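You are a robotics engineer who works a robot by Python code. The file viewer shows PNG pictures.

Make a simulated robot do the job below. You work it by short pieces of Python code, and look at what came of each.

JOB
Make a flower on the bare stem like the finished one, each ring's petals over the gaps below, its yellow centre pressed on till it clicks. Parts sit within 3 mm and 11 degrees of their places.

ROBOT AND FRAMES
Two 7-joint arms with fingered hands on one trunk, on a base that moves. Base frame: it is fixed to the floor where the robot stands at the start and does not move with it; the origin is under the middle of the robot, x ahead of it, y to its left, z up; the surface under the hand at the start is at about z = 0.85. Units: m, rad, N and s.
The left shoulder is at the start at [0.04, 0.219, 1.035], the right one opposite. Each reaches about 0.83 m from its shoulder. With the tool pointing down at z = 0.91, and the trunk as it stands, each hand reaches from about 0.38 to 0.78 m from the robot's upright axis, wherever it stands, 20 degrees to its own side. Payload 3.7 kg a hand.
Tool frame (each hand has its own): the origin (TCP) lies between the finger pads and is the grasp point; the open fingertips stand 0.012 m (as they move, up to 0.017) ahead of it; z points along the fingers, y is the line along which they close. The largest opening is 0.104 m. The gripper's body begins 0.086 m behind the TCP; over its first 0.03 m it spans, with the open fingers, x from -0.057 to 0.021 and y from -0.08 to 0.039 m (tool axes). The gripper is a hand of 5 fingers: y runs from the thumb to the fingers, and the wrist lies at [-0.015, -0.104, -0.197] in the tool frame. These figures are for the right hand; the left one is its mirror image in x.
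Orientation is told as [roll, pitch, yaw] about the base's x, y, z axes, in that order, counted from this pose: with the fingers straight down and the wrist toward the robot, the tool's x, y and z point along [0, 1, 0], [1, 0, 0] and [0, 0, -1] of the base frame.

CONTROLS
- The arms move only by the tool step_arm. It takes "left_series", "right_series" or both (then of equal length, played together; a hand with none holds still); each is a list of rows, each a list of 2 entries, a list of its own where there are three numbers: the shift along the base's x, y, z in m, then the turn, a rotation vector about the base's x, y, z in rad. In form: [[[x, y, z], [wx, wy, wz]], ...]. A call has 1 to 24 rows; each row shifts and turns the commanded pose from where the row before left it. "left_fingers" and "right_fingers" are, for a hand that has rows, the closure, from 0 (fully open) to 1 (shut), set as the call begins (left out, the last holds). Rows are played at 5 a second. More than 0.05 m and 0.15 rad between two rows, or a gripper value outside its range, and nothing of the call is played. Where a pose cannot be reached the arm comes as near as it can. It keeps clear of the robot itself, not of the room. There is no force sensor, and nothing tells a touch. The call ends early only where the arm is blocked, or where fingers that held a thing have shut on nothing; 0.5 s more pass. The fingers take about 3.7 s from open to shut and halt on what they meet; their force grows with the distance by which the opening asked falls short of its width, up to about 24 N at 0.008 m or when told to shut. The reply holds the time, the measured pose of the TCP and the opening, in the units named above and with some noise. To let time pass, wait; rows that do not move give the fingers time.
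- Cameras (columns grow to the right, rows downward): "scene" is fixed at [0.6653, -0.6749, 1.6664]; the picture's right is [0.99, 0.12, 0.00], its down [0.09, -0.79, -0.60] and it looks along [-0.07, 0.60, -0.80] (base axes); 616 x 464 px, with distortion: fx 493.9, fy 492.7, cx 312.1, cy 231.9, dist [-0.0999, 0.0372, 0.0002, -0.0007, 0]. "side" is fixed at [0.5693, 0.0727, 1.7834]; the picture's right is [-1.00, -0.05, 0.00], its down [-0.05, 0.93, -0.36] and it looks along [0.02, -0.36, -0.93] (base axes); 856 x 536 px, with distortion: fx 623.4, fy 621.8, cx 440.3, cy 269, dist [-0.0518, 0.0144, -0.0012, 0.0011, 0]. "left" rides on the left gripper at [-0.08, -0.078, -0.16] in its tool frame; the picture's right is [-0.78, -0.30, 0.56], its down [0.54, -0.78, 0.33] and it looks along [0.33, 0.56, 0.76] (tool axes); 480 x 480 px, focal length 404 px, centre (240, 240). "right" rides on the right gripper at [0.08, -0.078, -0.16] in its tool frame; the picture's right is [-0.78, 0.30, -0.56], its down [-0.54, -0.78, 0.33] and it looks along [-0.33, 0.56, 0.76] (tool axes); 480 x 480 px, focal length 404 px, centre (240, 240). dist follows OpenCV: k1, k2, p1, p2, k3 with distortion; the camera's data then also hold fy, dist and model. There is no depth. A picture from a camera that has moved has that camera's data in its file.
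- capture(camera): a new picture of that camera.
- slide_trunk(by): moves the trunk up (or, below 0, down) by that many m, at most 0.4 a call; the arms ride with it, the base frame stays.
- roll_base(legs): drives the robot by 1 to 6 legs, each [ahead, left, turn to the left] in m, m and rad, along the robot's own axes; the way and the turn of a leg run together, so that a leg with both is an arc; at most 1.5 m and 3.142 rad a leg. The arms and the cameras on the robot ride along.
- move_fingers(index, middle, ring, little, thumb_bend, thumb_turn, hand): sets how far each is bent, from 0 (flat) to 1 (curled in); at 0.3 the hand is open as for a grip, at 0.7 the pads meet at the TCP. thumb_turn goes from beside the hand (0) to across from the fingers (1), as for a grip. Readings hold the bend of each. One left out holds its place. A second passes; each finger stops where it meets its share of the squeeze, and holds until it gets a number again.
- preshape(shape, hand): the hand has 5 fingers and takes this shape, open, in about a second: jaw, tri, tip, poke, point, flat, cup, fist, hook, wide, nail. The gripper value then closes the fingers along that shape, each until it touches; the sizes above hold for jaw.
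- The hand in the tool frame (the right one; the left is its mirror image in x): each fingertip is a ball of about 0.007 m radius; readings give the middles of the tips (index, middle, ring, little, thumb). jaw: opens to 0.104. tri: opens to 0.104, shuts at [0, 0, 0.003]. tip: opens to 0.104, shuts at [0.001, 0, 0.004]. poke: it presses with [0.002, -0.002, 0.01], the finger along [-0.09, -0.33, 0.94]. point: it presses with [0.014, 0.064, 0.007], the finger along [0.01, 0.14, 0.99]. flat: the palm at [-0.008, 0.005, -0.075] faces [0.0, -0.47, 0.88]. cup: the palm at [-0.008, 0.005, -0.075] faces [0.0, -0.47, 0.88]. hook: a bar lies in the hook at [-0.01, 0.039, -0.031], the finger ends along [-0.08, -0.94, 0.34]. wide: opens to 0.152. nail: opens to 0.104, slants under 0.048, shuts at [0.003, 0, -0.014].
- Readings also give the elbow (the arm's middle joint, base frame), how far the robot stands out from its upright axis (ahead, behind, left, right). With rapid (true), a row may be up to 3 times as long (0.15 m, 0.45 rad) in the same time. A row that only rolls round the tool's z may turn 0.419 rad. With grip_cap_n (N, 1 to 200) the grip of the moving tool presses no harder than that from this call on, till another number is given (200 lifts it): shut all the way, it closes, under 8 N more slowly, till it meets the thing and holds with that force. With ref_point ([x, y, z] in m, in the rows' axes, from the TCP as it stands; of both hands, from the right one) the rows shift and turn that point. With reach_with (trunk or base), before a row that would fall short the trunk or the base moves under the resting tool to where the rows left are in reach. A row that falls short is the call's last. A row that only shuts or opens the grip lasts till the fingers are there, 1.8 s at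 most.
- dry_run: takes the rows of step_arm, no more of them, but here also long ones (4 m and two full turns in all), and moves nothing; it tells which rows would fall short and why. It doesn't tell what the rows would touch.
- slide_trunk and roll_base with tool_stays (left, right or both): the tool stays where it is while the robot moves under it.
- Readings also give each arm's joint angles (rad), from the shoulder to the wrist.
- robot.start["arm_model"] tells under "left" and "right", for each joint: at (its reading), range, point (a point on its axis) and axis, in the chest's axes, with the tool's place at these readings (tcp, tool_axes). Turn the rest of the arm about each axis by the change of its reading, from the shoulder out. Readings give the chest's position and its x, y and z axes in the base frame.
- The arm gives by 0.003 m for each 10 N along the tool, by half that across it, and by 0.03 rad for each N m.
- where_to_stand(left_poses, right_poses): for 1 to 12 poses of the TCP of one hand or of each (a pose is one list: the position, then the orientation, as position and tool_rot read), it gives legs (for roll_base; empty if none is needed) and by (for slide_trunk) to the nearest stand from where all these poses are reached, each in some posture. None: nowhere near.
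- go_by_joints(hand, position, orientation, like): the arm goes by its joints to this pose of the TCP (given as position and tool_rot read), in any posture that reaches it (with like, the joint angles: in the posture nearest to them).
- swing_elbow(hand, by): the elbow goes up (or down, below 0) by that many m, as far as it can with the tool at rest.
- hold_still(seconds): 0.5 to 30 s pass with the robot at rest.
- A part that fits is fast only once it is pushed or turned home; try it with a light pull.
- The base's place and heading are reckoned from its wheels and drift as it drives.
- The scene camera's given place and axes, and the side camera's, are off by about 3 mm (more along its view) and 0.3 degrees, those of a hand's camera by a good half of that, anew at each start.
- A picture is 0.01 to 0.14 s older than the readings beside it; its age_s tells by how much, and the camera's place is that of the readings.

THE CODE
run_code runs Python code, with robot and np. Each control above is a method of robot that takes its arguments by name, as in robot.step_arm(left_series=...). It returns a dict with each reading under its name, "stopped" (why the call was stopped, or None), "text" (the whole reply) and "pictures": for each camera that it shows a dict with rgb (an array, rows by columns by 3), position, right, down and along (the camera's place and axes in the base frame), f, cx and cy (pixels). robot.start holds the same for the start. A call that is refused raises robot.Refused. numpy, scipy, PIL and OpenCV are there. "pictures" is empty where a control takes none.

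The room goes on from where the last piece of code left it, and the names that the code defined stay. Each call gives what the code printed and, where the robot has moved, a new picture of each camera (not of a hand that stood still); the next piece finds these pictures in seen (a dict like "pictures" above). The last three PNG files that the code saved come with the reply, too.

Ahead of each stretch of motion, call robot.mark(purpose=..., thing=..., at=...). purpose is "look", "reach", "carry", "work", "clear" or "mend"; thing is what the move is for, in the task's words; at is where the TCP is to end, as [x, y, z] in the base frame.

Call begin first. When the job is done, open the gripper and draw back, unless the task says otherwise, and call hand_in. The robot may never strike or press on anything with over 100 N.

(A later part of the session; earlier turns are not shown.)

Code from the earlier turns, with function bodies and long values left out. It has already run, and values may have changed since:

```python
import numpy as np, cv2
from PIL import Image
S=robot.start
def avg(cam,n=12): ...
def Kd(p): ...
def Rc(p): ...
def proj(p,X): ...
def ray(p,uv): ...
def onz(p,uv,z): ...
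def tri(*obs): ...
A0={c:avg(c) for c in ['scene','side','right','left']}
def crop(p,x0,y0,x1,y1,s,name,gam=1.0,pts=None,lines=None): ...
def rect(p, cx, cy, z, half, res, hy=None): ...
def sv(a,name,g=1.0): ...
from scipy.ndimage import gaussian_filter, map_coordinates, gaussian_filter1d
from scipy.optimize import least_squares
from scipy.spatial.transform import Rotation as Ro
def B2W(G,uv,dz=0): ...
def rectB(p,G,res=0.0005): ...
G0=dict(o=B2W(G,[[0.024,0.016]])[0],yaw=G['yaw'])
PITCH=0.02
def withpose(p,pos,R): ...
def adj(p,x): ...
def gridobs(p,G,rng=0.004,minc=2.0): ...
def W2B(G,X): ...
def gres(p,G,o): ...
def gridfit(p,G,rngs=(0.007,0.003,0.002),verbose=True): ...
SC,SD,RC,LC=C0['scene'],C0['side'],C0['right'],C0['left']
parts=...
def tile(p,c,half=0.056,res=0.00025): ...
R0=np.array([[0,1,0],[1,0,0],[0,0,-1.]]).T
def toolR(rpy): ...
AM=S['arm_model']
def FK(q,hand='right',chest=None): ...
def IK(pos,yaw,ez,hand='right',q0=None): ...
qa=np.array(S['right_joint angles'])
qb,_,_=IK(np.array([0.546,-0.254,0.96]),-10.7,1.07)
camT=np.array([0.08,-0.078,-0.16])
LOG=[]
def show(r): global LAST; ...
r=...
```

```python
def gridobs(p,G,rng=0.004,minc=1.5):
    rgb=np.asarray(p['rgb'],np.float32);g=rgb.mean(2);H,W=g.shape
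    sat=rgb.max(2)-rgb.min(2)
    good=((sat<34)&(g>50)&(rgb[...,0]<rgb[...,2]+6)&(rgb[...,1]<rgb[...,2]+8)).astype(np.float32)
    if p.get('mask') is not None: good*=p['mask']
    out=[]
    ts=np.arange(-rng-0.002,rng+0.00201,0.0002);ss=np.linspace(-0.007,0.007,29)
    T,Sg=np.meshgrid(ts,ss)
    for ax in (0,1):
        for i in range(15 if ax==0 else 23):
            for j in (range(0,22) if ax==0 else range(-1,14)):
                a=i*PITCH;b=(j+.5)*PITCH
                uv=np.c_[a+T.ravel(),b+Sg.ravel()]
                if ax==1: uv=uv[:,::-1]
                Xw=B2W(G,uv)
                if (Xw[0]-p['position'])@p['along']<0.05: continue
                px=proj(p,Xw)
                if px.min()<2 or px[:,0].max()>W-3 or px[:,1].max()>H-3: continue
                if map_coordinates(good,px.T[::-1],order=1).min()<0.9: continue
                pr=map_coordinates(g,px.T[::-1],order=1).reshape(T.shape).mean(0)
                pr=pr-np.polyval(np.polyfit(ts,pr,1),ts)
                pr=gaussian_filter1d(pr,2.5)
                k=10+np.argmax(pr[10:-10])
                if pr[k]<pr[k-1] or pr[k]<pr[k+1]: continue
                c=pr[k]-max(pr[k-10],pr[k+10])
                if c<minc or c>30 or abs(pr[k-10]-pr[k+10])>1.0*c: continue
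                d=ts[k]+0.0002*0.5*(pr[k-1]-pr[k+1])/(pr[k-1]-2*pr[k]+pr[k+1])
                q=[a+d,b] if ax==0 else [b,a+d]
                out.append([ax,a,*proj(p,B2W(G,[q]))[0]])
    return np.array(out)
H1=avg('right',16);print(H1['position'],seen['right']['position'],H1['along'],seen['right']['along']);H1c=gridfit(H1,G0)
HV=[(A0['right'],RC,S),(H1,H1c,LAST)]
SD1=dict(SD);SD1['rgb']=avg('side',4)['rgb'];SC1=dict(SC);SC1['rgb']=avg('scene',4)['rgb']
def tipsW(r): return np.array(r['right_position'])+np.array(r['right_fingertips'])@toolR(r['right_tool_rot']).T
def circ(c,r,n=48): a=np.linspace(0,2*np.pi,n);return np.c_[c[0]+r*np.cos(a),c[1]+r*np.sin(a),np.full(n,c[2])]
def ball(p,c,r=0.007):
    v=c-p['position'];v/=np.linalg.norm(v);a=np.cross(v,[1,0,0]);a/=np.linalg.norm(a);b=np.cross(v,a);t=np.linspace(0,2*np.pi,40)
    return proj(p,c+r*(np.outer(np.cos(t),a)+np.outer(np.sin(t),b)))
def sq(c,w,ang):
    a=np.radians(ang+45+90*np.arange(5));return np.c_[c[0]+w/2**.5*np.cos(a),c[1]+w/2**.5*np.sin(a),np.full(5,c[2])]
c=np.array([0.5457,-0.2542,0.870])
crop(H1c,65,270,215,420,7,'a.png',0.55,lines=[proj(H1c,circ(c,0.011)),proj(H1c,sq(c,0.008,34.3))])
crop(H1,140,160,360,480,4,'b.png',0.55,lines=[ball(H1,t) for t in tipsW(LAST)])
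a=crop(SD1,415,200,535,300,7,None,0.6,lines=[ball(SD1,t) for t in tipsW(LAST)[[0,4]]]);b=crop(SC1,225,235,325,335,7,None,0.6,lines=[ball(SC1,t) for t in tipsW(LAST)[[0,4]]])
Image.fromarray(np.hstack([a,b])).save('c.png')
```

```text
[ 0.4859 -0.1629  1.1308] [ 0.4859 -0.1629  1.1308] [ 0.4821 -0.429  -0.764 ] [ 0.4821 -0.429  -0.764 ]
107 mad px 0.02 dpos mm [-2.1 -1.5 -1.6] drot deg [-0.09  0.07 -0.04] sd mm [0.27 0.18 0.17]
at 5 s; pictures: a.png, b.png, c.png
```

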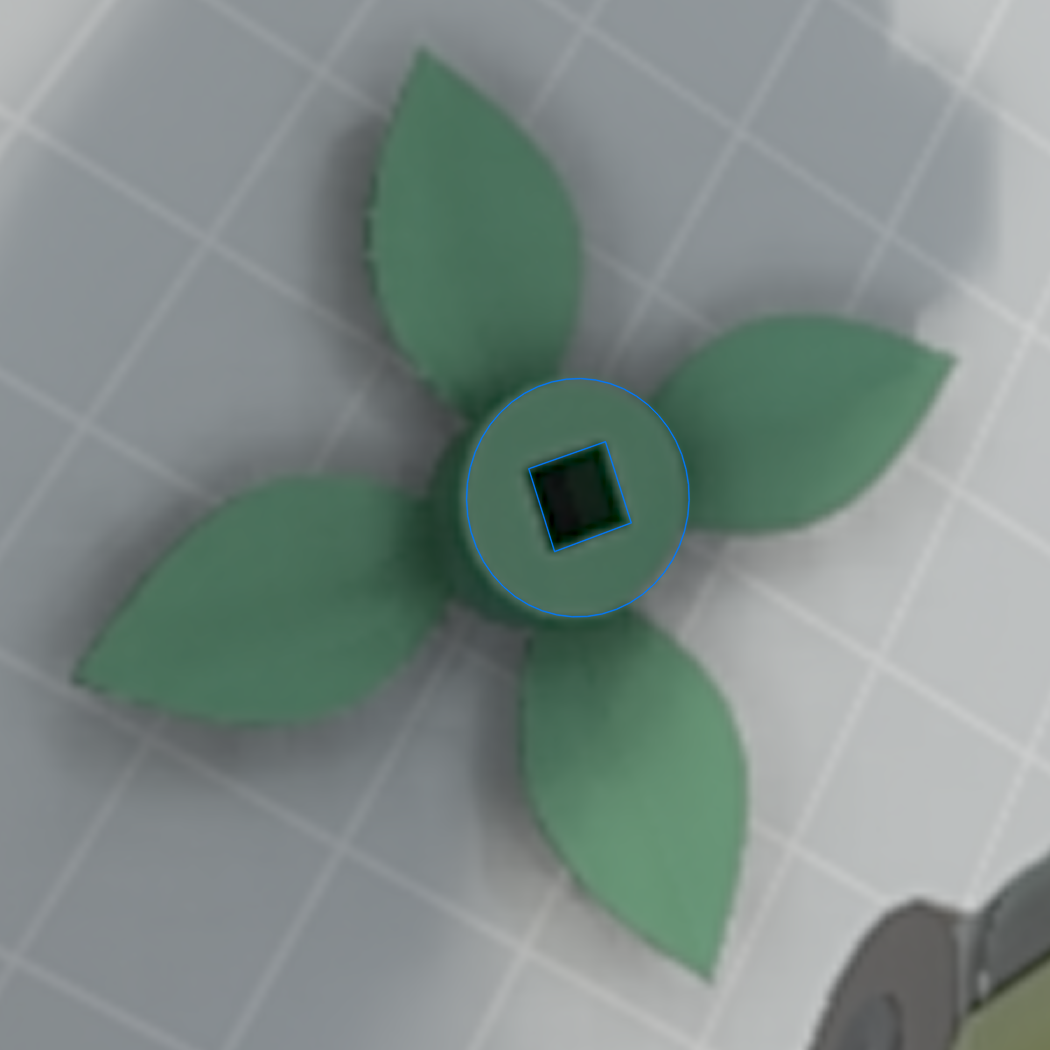

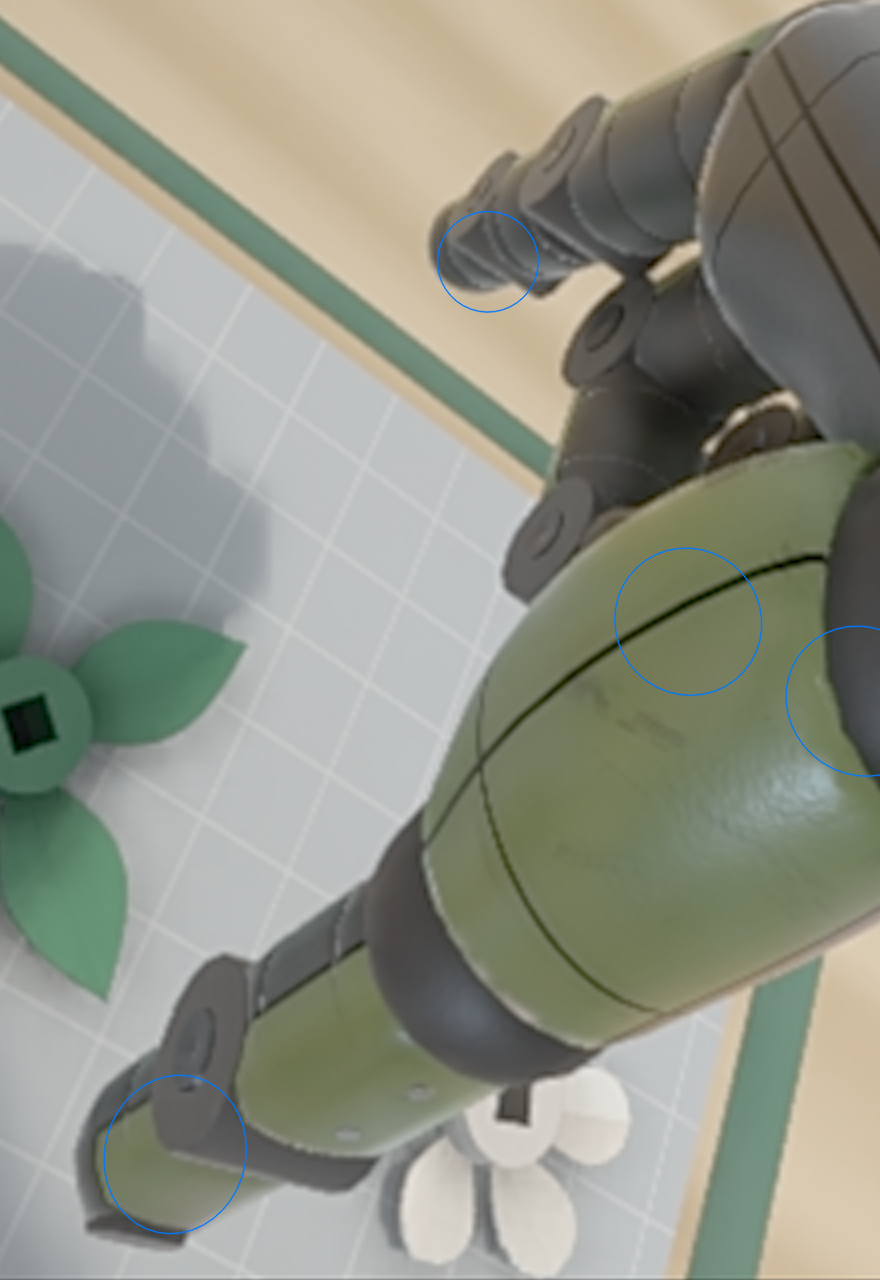

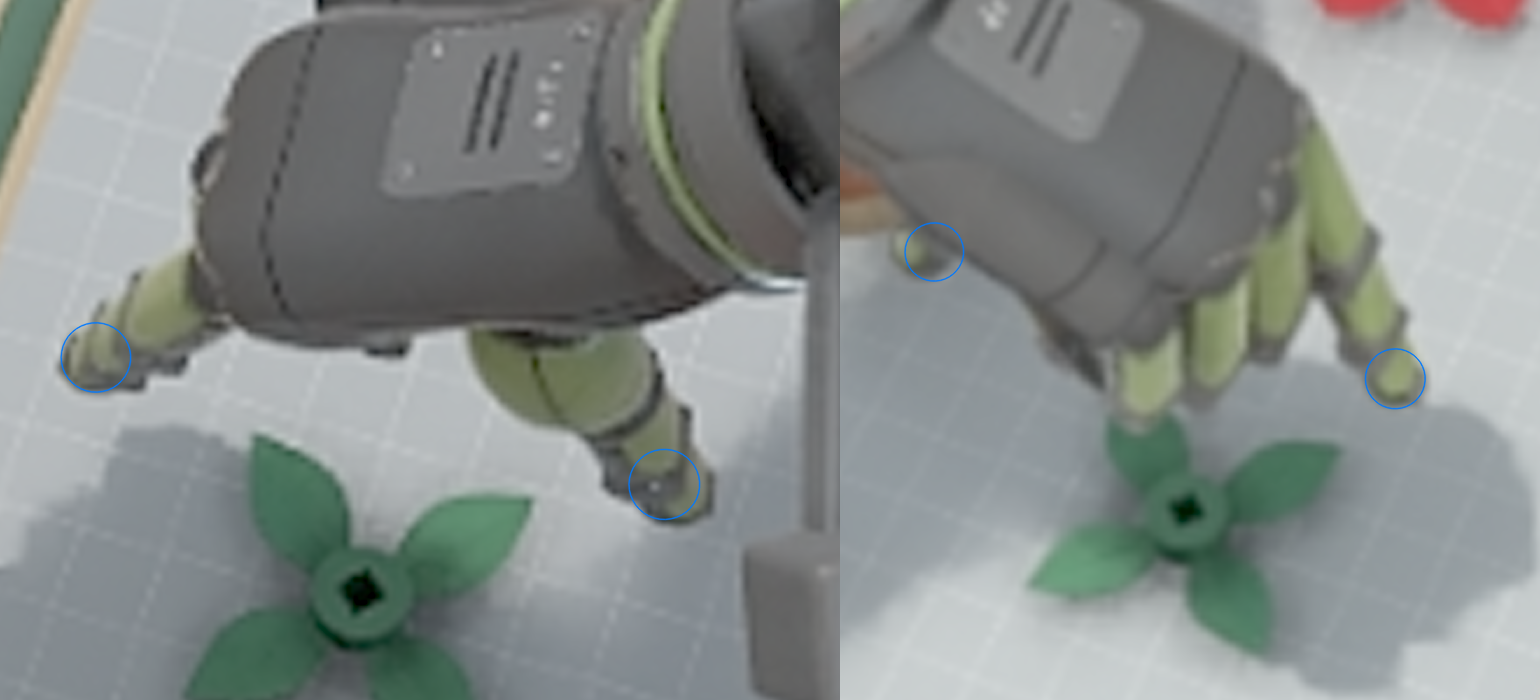

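```python
cv=lambda x0,y0,s,p:(x0+(p[0]+.5)/s-.5,y0+(p[1]+.5)/s-.5)
for a,b in [((421,46),(128,44)),((958,358),(346,236)),((712,982),(147,398))]:
    print(tri((H1c,cv(65,270,7,a)),(RC,cv(0,130,5,b))))
# height of blade outlines by matching colour masks between views, per radius band
def sig(im,k):
    r,g,b=im[...,0],im[...,1],im[...,2];s=r+g+b+20
    if k=='leaves': return np.clip((g-r)/s/0.12,0,1)
    if k=='red': return np.clip((r-g+8)/140,0,1)
    if k=='pink': return np.clip((r-g+8)/80,0,1)
for k,cams in [('leaves',(H1c,RC)),('leaves',(SD,SC)),('red',(SD,SC)),('pink',(SD,SC))]:
    c=parts[k];zs=np.arange(0.856,0.872,0.0005);n=224;yy,xx=np.mgrid[:n,:n];rr=np.hypot(xx-n/2+.5,yy-n/2+.5)*0.0005
    E=[]
    for z in zs:
        a,b=[gaussian_filter(sig(rect(p,c[0],c[1],z,0.056,0.0005),k),1.5) for p in cams]
        E.append([((a-b)**2)[(rr>r0)&(rr<r0+0.006)].mean() for r0 in np.arange(0.017,0.05,0.006)])
    print(k,((zs[np.argmin(E,0)]-0.858)*1000).round(1))
```

```text
(array([ 0.5839, -0.2283,  0.8652]), array([0.0002, 0.0002]))
(array([ 0.5714, -0.2921,  0.8657]), array([0.0002, 0.0002]))
(array([ 0.5075, -0.2798,  0.8663]), array([0., 0.]))
leaves [4.  5.  6.  6.  6.  8.5]
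leaves [4.  5.  5.5 6.  6.5 7. ]
red [4.  5.5 6.  7.  7.  6.5]
pink [5.  6.5 7.  7.5 7.5 3. ]
at 5 s; pictures: none, as the robot has not moved
```

```python
from scipy.interpolate import PchipInterpolator
def rows_for(wps,n,ts=None,ease=True):
    # wps: cumulative offsets [dx,dy,dz,rx,ry,rz] from the present pose
    W=np.vstack([np.zeros(6),np.array(wps,float)])
    if ts is None:
        d=np.r_[0,np.cumsum(np.linalg.norm(np.diff(W,axis=0)*[1,1,1,.15,.15,.15],axis=1)+1e-9)];ts=d/d[-1]
    else: ts=np.r_[0,ts]
    u=np.linspace(0,1,n+1);s=(0.15*u+0.85*(0.5-0.5*np.cos(np.pi*u))) if ease else u
    Q=PchipInterpolator(ts,W)(s);D=np.diff(Q,axis=0)
    return [[[float(v) for v in d[:3]],[float(v) for v in d[3:]]] for d in D],Q
def go(wps,n,ts=None,ease=True,**kw):
    rows,Q=rows_for(wps,n,ts,ease)
    r=robot.step_arm(right_series=rows,**kw);show(r);return r
def look(n=12):
    h=avg('right',n);hc=gridfit(h,G0);HV.append((h,hc,LAST));return h,hc
def fixed(n=3):
    a=dict(SD);a['rgb']=avg('side',n)['rgb'];b=dict(SC);b['rgb']=avg('scene',n)['rgb'];return a,b
robot.mark(purpose='reach',thing='green leaves',at=[0.547,-0.252,0.877])
show(robot.preshape(shape='tri',hand='right'))
r=go([[0.0,0.0032,-0.074,-0.004,-0.004,0]],7,right_fingers=0.68,grip_cap_n=6)
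H2,H2c=look();SD1,SC1=fixed()
crop(H2c,100,200,340,440,4,'a.png',0.55,lines=[proj(H2c,circ(c,0.011)),proj(H2c,sq(c,0.008,34.3))]+[ball(H2,t) for t in tipsW(LAST)])
a=crop(SD1,425,230,525,320,8,None,0.6,lines=[ball(SD1,t) for t in tipsW(LAST)[[0,1,4]]]);b=crop(SC1,230,255,320,345,8,None,0.6,lines=[ball(SC1,t) for t in tipsW(LAST)[[0,1,4]]])
Image.fromarray(np.hstack([a,b])).save('c.png')
```

```text
t 5.8 stopped None pos [0.5468, -0.2555, 0.9704] rot deg [  0.17   0.17 -10.77] open 0.0988
 tips [[0.0086, 0.0588, 0.003], [-0.009, 0.0524, 0.0041], [-0.0252, -0.0068, -0.0547], [-0.0363, -0.0089, -0.0613], [-0.0003, -0.0591, 0.0022]] bend [0.31, 0.35, 0.95, 0.96, 0.3, 0.97]
 q [1.702, 0.885, -1.304, 1.751, 1.164, -1.58, 0.99] elbow [0.253, -0.4538, 1.0677] chest [0.0032, -0.002, 1.0338]
t 7.6 stopped None pos [0.5456, -0.249, 0.8972] rot deg [ -0.06  -0.23 -10.71] open 0.0338
 tips [[0.0089, 0.0237, 0.0038], [-0.0093, 0.0232, 0.0036], [-0.0252, -0.0068, -0.0547], [-0.036, -0.0078, -0.0619], [0.0006, -0.0238, 0.003]] bend [0.57, 0.57, 0.95, 0.96, 0.57, 1.0]
 q [1.555, 0.918, -1.346, 1.838, 1.037, -1.471, 1.079] elbow [0.2462, -0.4583, 1.0328] chest [0.0032, -0.002, 1.0338]
79 mad px 0.025 dpos mm [-0.6 -2.7 -1.1] drot deg [-0.01 -0.   -0.02] sd mm [0.13 0.09 0.11]
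at 8 s; pictures: scene, right, side, a.png, c.png
```

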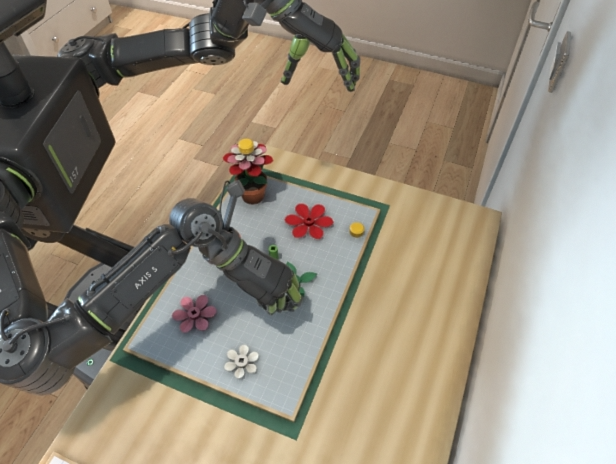

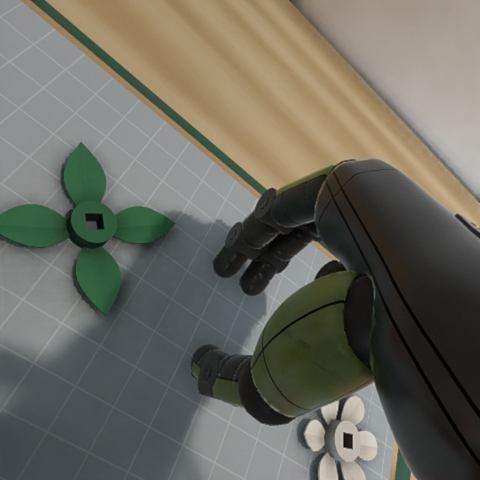

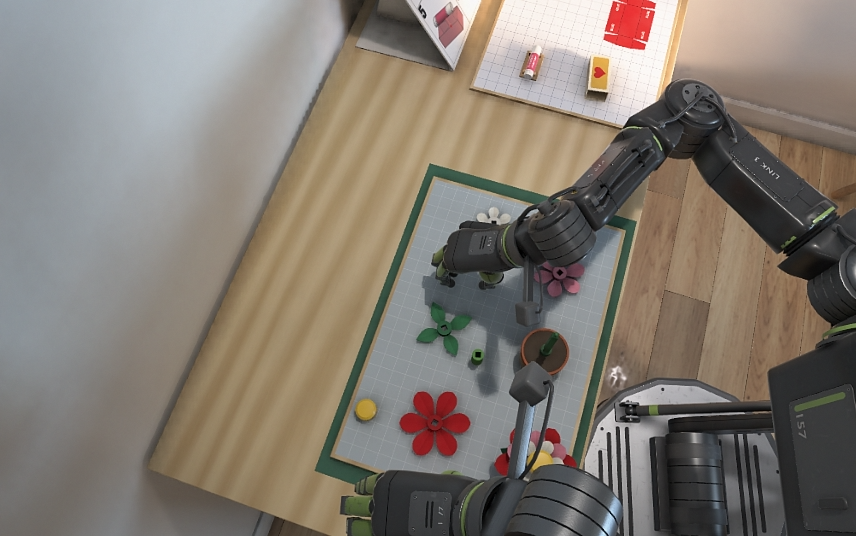

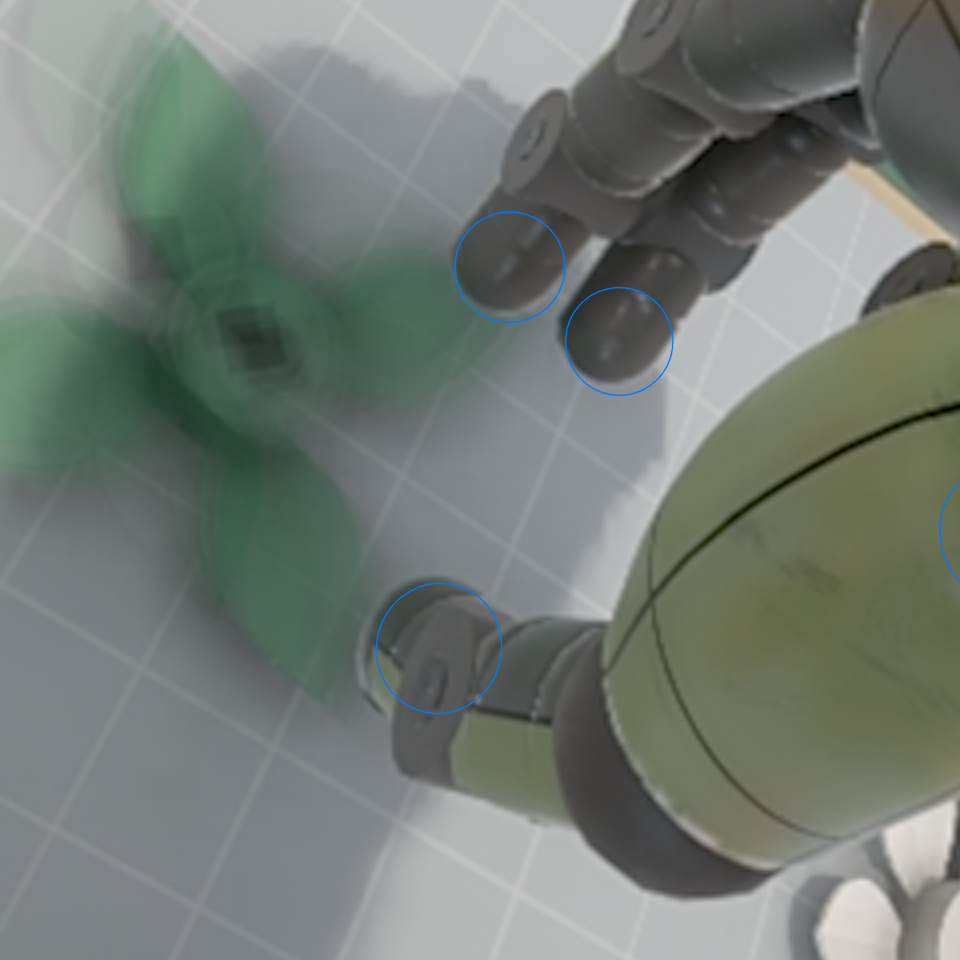

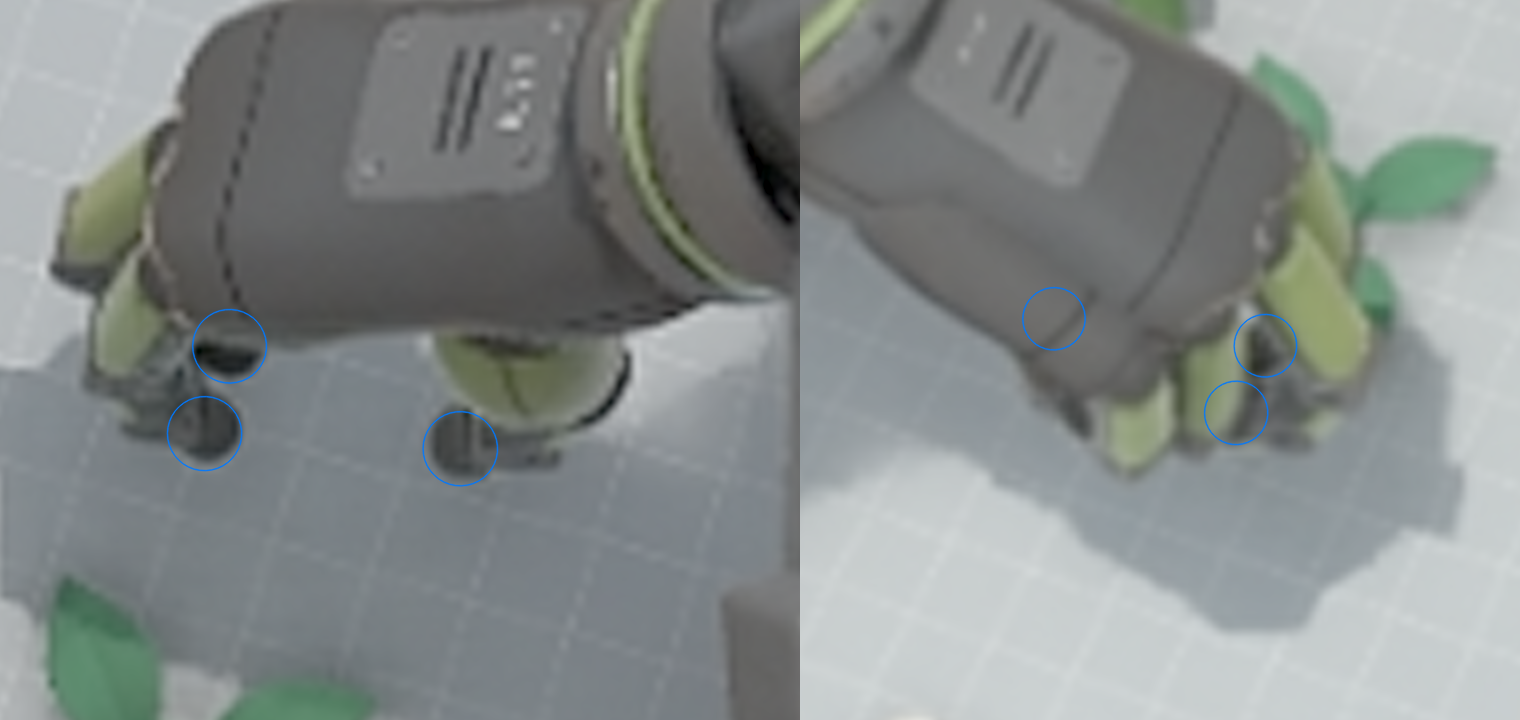

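```python
h1=avg('right',4);SD1,SC1=fixed();h2=avg('right',12)
print(np.abs(gaussian_filter(h1['rgb']-h2['rgb'],(2,2,0))).max())
H2=h2;H2c=gridfit(H2,G0);HV[-1]=(H2,H2c,LAST)
crop(H2c,0,120,200,330,5,'a.png',0.55)
sv(np.hstack([rect(SD1,0.52,-0.19,0.865,0.2,0.0006,0.25),rect(SD,0.52,-0.19,0.865,0.2,0.0006,0.25)]),'b.png')
```

```text
2.2315297
82 mad px 0.025 dpos mm [-0.7 -2.6 -1.1] drot deg [-0.01  0.01 -0.03] sd mm [0.15 0.09 0.13]
at 8 s; pictures: a.png, b.png
```

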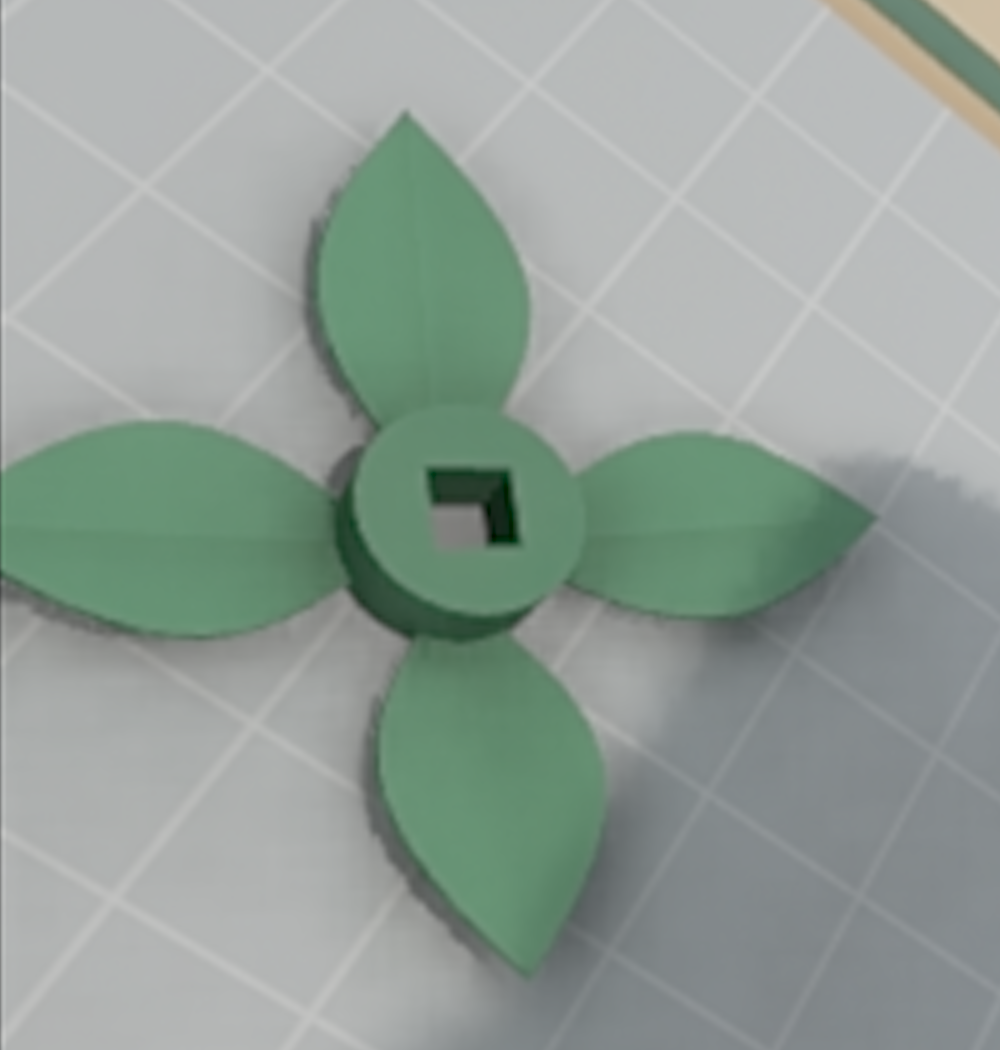

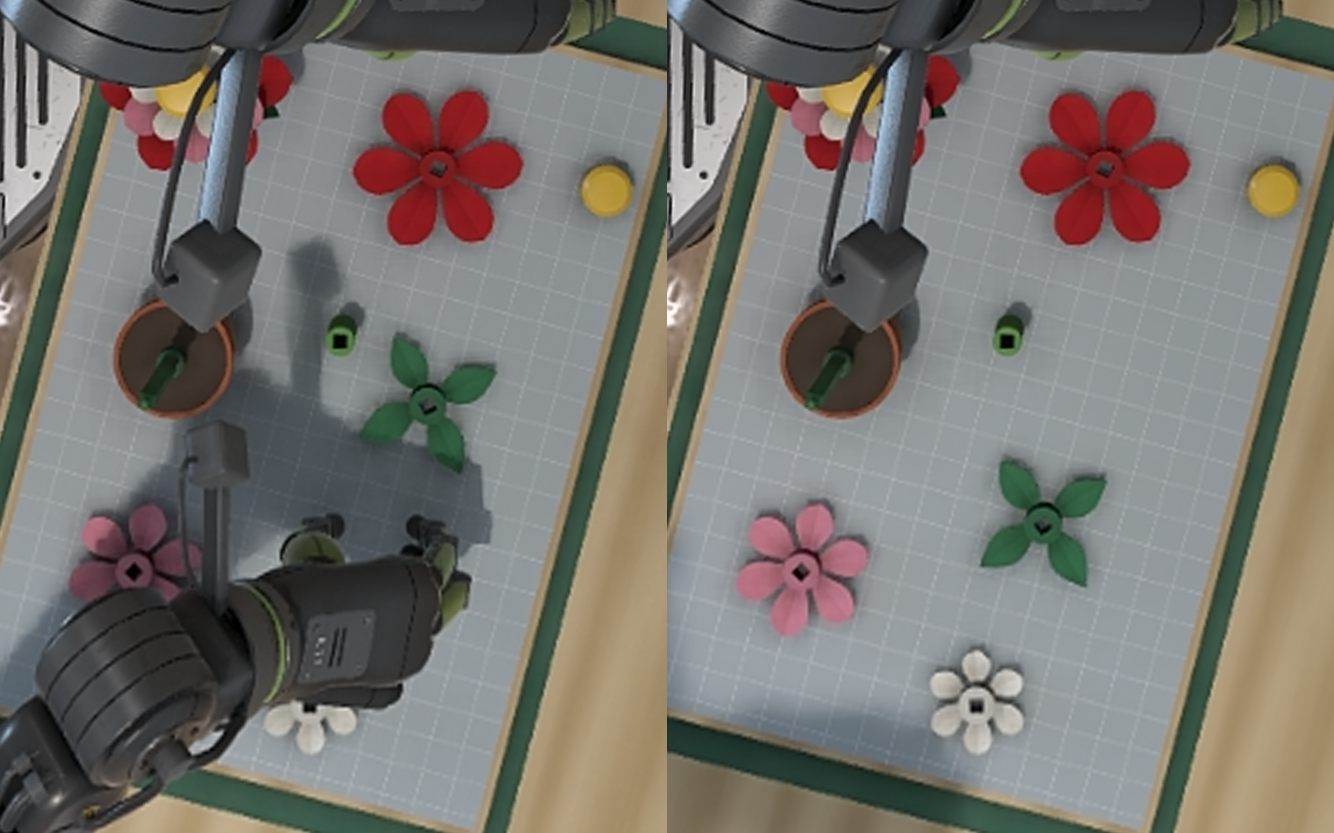

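```python
T=tipsW(LAST)
for i,(a,b) in enumerate([((505,262),(207,428)),((611,333),(227,343))]):
    X,e=tri((H2c,cv(100,200,4,a)),(SD,cv(425,230,8,b)));print(X,e,((X-T[i])*1000).round(1))
hc=[cv(0,120,5,q) for q in [(426,468),(511,469),(521,546),(437,549)]]
for z in (0.869,0.870):
    Q=onz(H2c,hc,z);print(Q.mean(0).round(4),np.linalg.norm(Q-np.roll(Q,1,0),axis=1).round(4))
Q=onz(H2c,[cv(0,120,5,q) for q in [(406,111),(880,517),(530,979)]],0.8657);print(Q.round(4),(Q[0]+Q[2])/2,np.degrees(np.arctan2(*(Q[0]-Q[2])[[1,0]])),np.linalg.norm(Q[0]-Q[2])/2)
c=onz(H2c,hc,0.8695).mean(0)
a=crop(SD1,410,295,480,365,10,None,0.6,lines=[proj(SD,circ(c,0.011)),proj(SD,sq(c,0.008,25))])
w=np.array(parts['white'])
b=crop(H2c,295,385,385,475,700/90,None,0.6,lines=[proj(H2c,circ(w,0.011)),proj(H2c,sq(w,0.008,1))])
Image.fromarray(np.hstack([a,b[:700,:700]])).save('a.png')
for h,hc_,r in HV:
    Rt=toolR(r['right_tool_rot']);print('mount nominal',(Rt.T@(h['position']-r['right_position'])).round(4),'fit',(Rt.T@(hc_['position']-r['right_position'])).round(4),(Rc(h)@Rt).round(4).tolist())
```

```text
[ 0.57   -0.2462  0.8929] [0.0002 0.0002] [-0.6 -1.5 -0.6]
[ 0.567  -0.2639  0.8921] [0.0003 0.0003] [ 0.3 -1.4 -1.6]
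[ 0.5766 -0.1829  0.869 ] [0.0084 0.0082 0.0082 0.0081]
[ 0.5761 -0.1828  0.87  ] [0.0084 0.0082 0.0082 0.0081]
[[ 0.6181 -0.1628  0.8657]
 [ 0.5967 -0.2245  0.8657]
 [ 0.535  -0.2029  0.8657]] [ 0.57656851 -0.1828605   0.8657    ] 25.716387697569736 0.04613815662808534
mount nominal [ 0.0794 -0.0788 -0.1602] fit [ 0.0765 -0.077  -0.1607] [[-0.7753, 0.2935, -0.5592], [-0.5345, -0.7766, 0.3335], [-0.3364, 0.5575, 0.759]]
mount nominal [ 0.0802 -0.0777 -0.1598] fit [ 0.0783 -0.0795 -0.1582] [[-0.7759, 0.2941, -0.5581], [-0.5343, -0.7768, 0.3335], [-0.3355, 0.5569, 0.7598]]
mount nominal [ 0.0796 -0.0782 -0.1603] fit [ 0.0769 -0.0783 -0.1592] [[-0.7755, 0.2953, -0.5581], [-0.5352, -0.7764, 0.3328], [-0.3351, 0.5567, 0.7601]]
at 8 s; pictures: a.png
```

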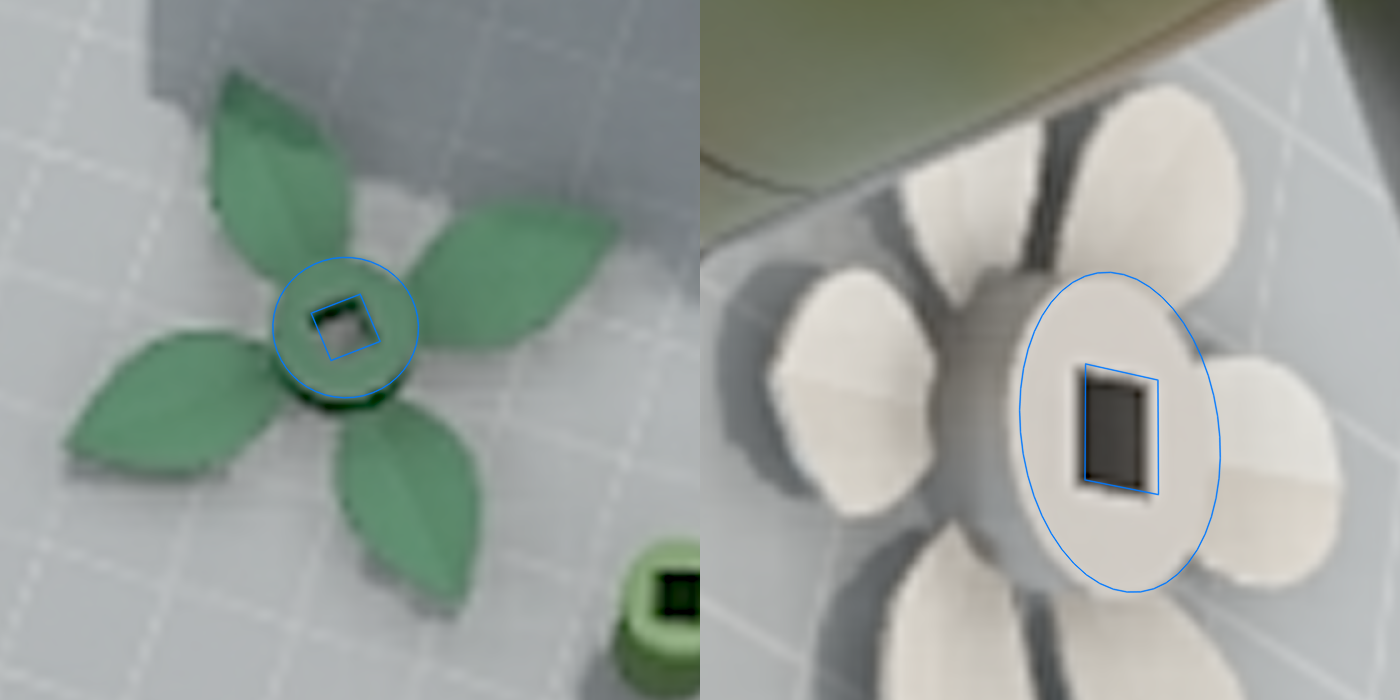

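```python
camT=np.array([0.0783,-0.0784,-0.1603])
M=np.mean([Rc(h)@toolR(r['right_tool_rot']) for h,_,r in HV],0);u_,_,v_=np.linalg.svd(M);camR=u_@v_
def toolpose(hc):
    Rt=Rc(hc).T@camR;return hc['position']-Rt@camT,Rt
def rpy(Rt): return np.degrees(Ro.from_matrix(Rt@R0.T).as_euler('xyz')).round(2)
def delta(hc,pos,yaw):
    p,Rt=toolpose(hc);Rg=toolR([0,0,np.radians(yaw)]) if np.isscalar(yaw) else yaw
    return np.r_[np.array(pos)-p,Ro.from_matrix(Rg@Rt.T).as_rotvec()]
def tipsB(hc,r=None):
    p,Rt=toolpose(hc);return p+np.array((r or LAST)['right_fingertips'])@Rt.T
def look(n=12):
    h=avg('right',n);hc=gridfit(h,G0);HV.append((h,hc,LAST));p,Rt=toolpose(hc);print('TCP(board)',p.round(4),rpy(Rt));return hc
cL=np.array([0.5766,-0.1829,0.869])
d=delta(H2c,[cL[0]-0.0008,cL[1],0.876],-4.3);print(d)
robot.mark(purpose='reach',thing='green leaves',at=[0.576,-0.182,0.872])
w1=d.copy();w1[2]=-0.002;w1[:2]*=0.985
r=go([w1,d],9,ts=[0.75,1])
H=look();print(tipsB(H).round(4))
crop(H,120,190,340,410,5,'a.png',0.55,lines=[proj(H,circ(cL,0.011)),proj(H,sq(cL,0.0082,25.7))]+[ball(H,t) for t in tipsB(H)]);
```

```text
[ 0.03050471  0.06745941 -0.02002737  0.00143633  0.00289679  0.11164769]
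t 9.9 stopped None pos [0.5764, -0.1826, 0.8768] rot deg [ 0.06 -0.06 -4.24] open 0.0343
 tips [[0.0089, 0.0237, 0.0038], [-0.0093, 0.0232, 0.0036], [-0.0252, -0.0068, -0.0547], [-0.036, -0.0078, -0.0619], [0.0006, -0.0238, 0.003]] bend [0.57, 0.57, 0.95, 0.96, 0.57, 1.0]
 q [1.524, 0.735, -1.381, 1.714, 0.998, -1.4, 1.054] elbow [0.2894, -0.4181, 1.0291] chest [0.0023, -0.0017, 1.0355]
69 mad px 0.027 dpos mm [-1.8 -2.1 -0.2] drot deg [-0.14  0.03 -0.1 ] sd mm [0.12 0.1  0.12]
TCP(board) [ 0.5748 -0.1834  0.8745] [ 0.13  0.02 -4.25]
[[ 0.599  -0.1763  0.8707]
 [ 0.5972 -0.1944  0.8709]
 [ 0.5661 -0.2082  0.9292]
 [ 0.5643 -0.2189  0.9363]
 [ 0.5511 -0.1811  0.8715]]
at 10 s; pictures: scene, right, side, a.png
```

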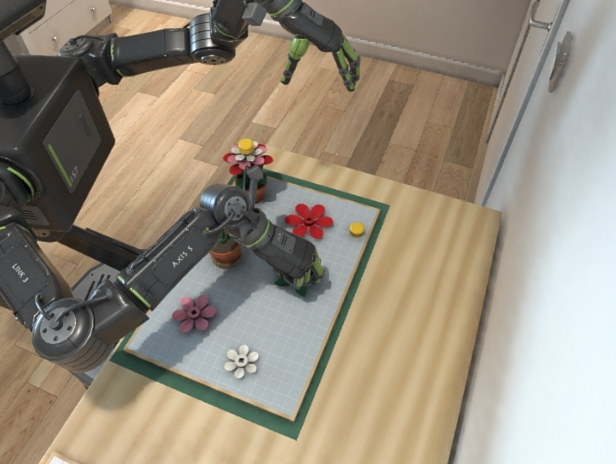

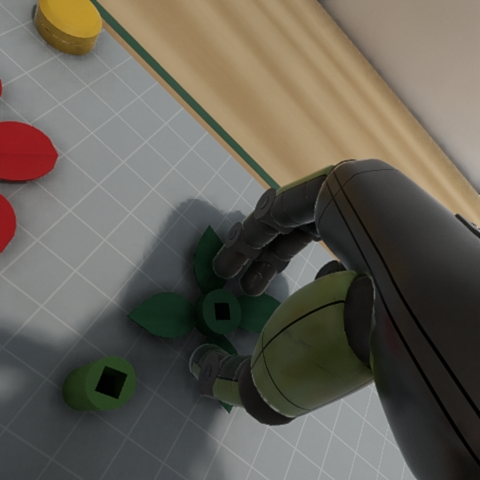

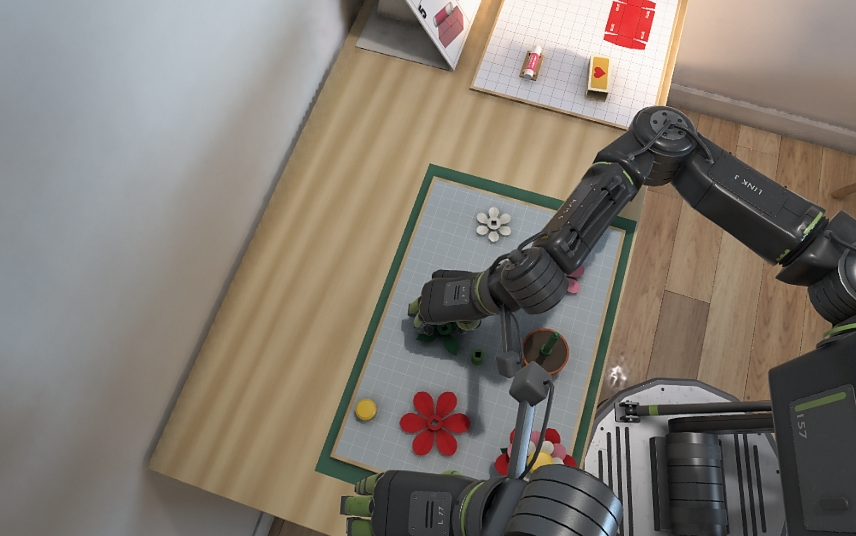

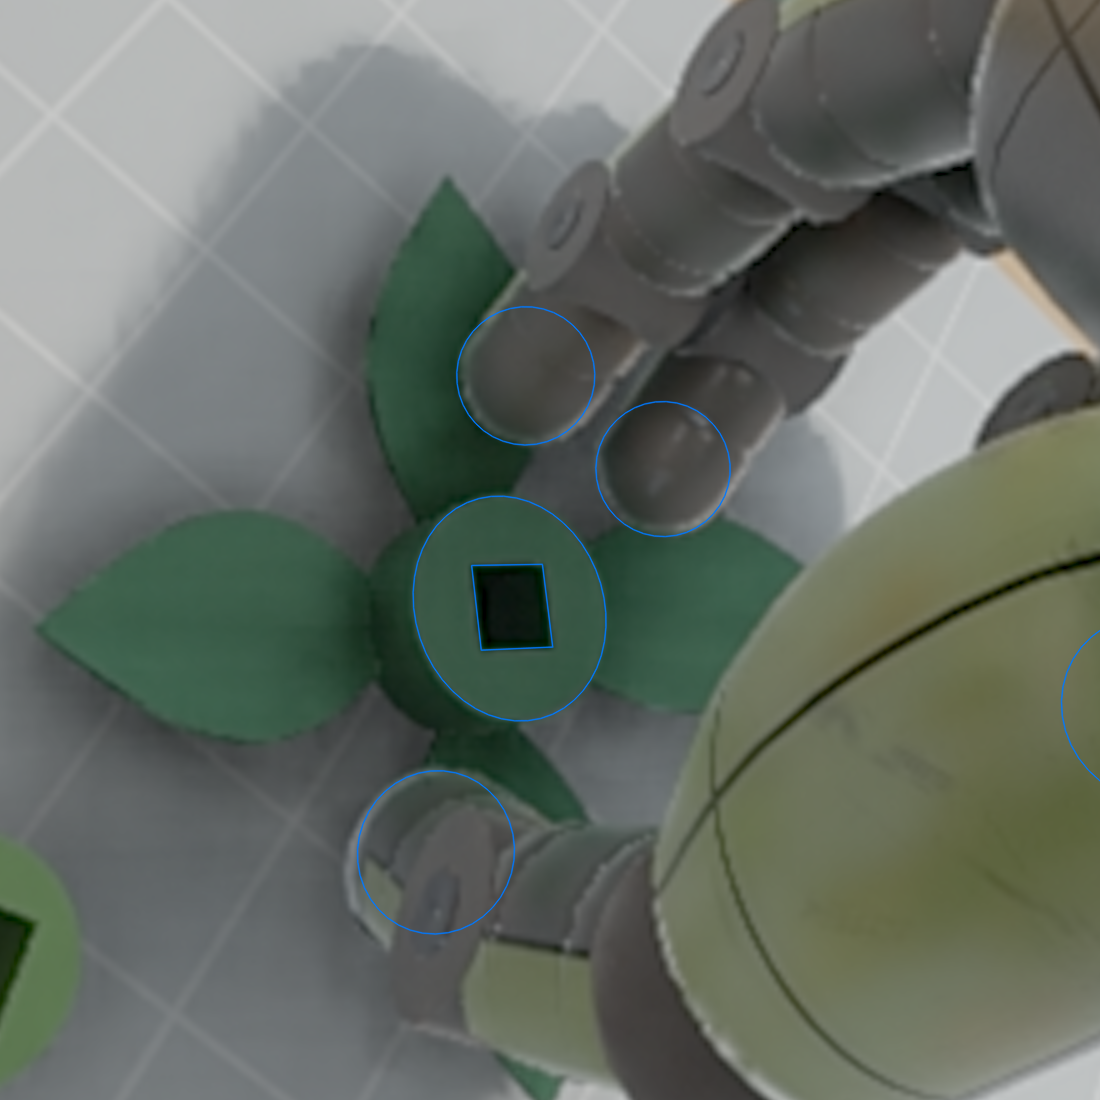

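```python
Hleaf=H
r=go([[0.0005,0.0005,-0.003,0,0,0]],1)
Z=[[0,0,0],[0,0,0]]
r=robot.step_arm(right_series=[Z],right_fingers=1.0,grip_cap_n=6);show(r)
H=look();print(tipsB(H).round(4))
crop(H,120,190,340,410,5,'a.png',0.55,lines=[proj(H,circ(cL,0.011)),proj(H,sq(cL,0.0082,25.7))]+[ball(H,t) for t in tipsB(H)]);
```

```text
t 10.4 stopped None pos [0.5761, -0.1821, 0.8753] rot deg [ 0.17 -0.17 -4.24] open 0.0343
 tips [[0.0091, 0.0235, 0.0041], [-0.0093, 0.0232, 0.0036], [-0.0252, -0.0068, -0.0547], [-0.036, -0.0078, -0.0619], [-0.0003, -0.025, 0.002]] bend [0.58, 0.57, 0.95, 0.96, 0.56, 1.0]
 q [1.522, 0.733, -1.381, 1.71, 0.995, -1.398, 1.054] elbow [0.2894, -0.4181, 1.0291] chest [0.0018, -0.0016, 1.0355]
t 12.1 stopped None pos [0.5759, -0.1817, 0.8743] rot deg [ 0.06 -0.06 -4.24] open 0.0201
 tips [[0.0088, 0.0143, 0.0035], [-0.0094, 0.0201, 0.0028], [-0.0257, -0.0071, -0.0598], [-0.0358, -0.0071, -0.0662], [-0.0004, -0.0146, 0.003]] bend [0.65, 0.61, 0.98, 0.99, 0.63, 1.0]
 q [1.52, 0.733, -1.382, 1.71, 0.995, -1.396, 1.054] elbow [0.2879, -0.4184, 1.0291] chest [0.0021, -0.0015, 1.0355]
70 mad px 0.029 dpos mm [-1.8 -2.5 -0.9] drot deg [-0.02 -0.04 -0.09] sd mm [0.12 0.1  0.11]
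TCP(board) [ 0.5756 -0.1829  0.8728] [ 0.17  0.02 -4.29]
[[ 0.5905 -0.1752  0.8693]
 [ 0.595  -0.1938  0.8699]
 [ 0.5666 -0.2082  0.9325]
 [ 0.5659 -0.2183  0.9389]
 [ 0.561  -0.1822  0.8698]]
at 12 s; pictures: scene, right, side, a.png
```

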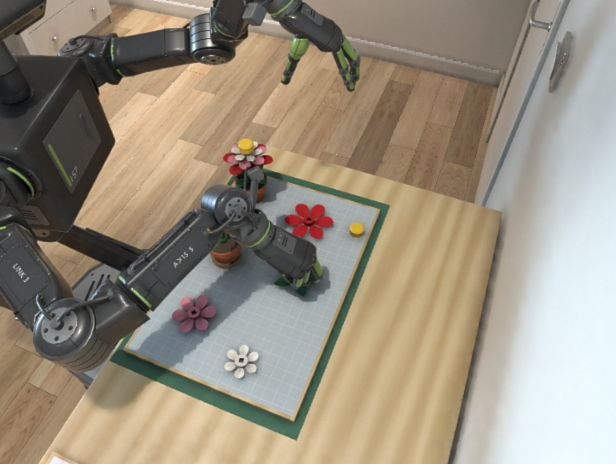

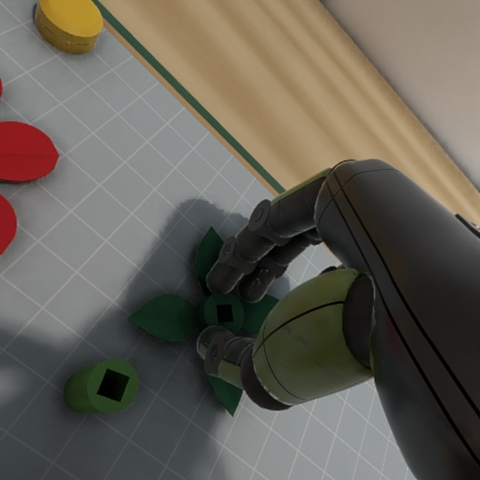

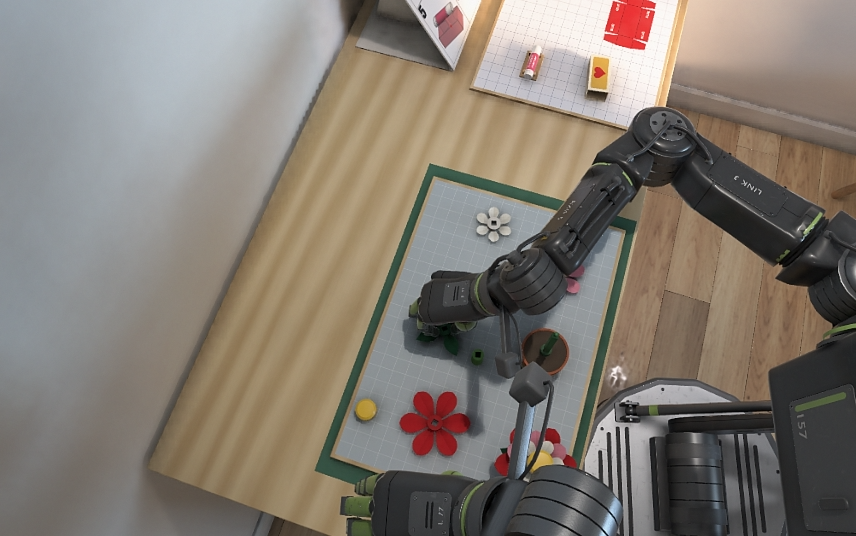

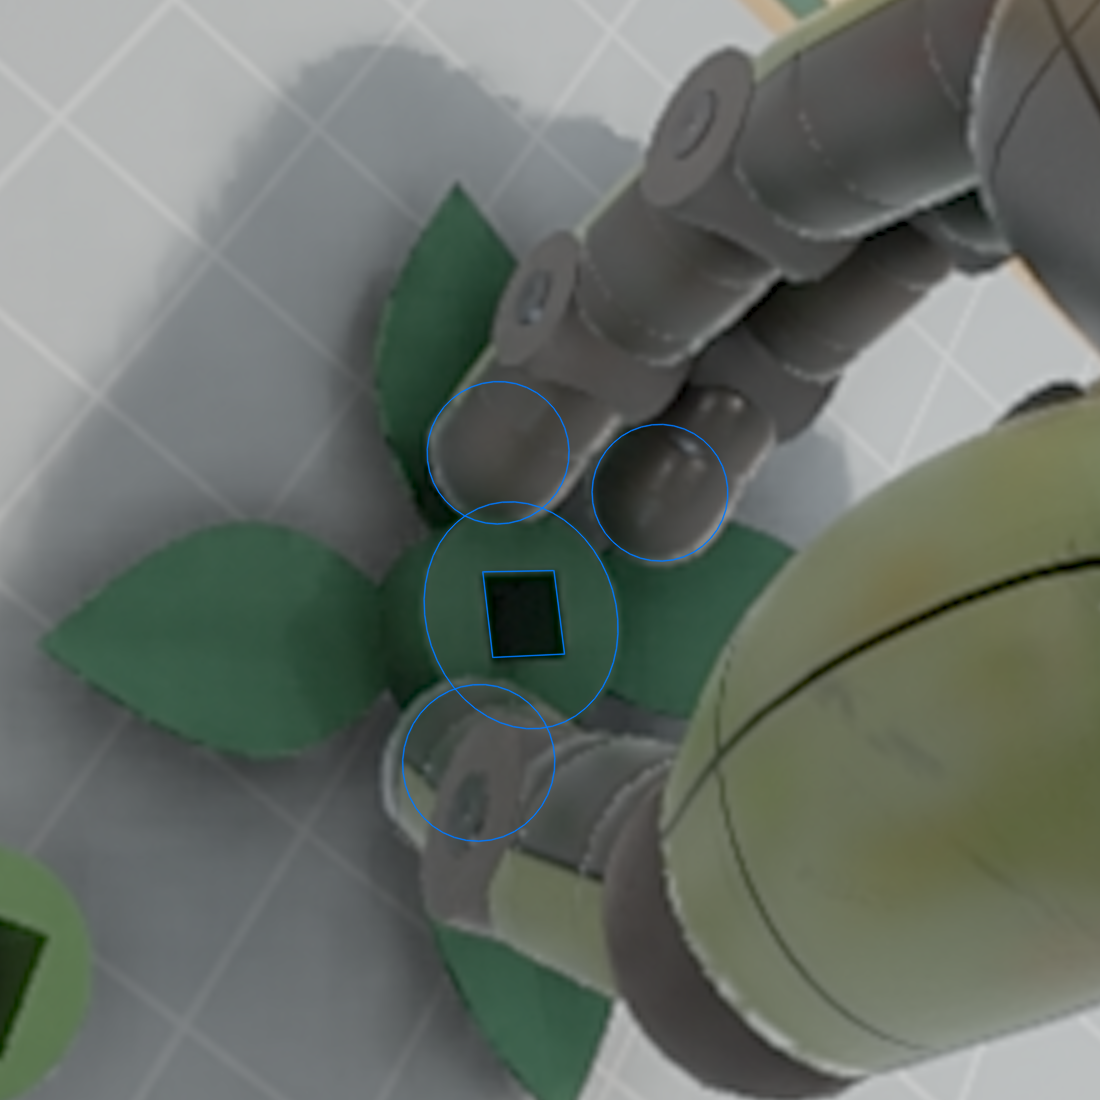

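```python
Hg=H
STEM=np.array([0.431,-0.1447])
robot.mark(purpose='carry',thing='green leaves',at=[0.432,-0.144,0.937])
r=robot.step_arm(right_series=[[[0,0,z],[0,0,0]] for z in (0.004,0.008,0.012,0.016,0.01)]);show(r)
H=look();print(tipsB(H).round(4))
p_,R_=toolpose(Hg);p2,R2=toolpose(H)
mv=lambda X:(X-p_)@R_@R2.T+p2
crop(H,120,190,340,410,5,'a.png',0.55,lines=[proj(H,mv(circ(cL,0.011))),proj(H,mv(sq(cL,0.0082,25.7)))]+[ball(H,t) for t in tipsB(H)]);
```

```text
t 13.3 stopped stopped in row 5 (right hand): the held thing left the tool; the commanded pose is now the measured one pos [0.579, -0.1829, 0.9164] rot deg [ 0.06 -0.06 -4.24] open 0.0035
 tips [[0.0089, 0.0061, 0.0032], [-0.0086, 0.0119, 0.0043], [-0.0251, -0.0067, -0.055], [-0.0357, -0.0096, -0.0623], [0.0001, -0.0088, 0.0029]] bend [0.7, 0.66, 0.95, 0.96, 0.7, 1.0]
 q [1.588, 0.716, -1.337, 1.677, 1.058, -1.464, 1.005] elbow [0.2879, -0.412, 1.0439] chest [0.0022, -0.0015, 1.0355]
96 mad px 0.021 dpos mm [-1.1 -3.  -1. ] drot deg [ 0.01 -0.08 -0.06] sd mm [0.18 0.09 0.12]
TCP(board) [ 0.5774 -0.1843  0.9156] [ 0.16 -0.01 -4.29]
[[ 0.5842 -0.1759  0.9125]
 [ 0.5886 -0.1938  0.9113]
 [ 0.5688 -0.209   0.9706]
 [ 0.5651 -0.2194  0.9778]
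 [ 0.5686 -0.1836  0.9127]]
at 13 s; pictures: scene, right, side, a.png
```

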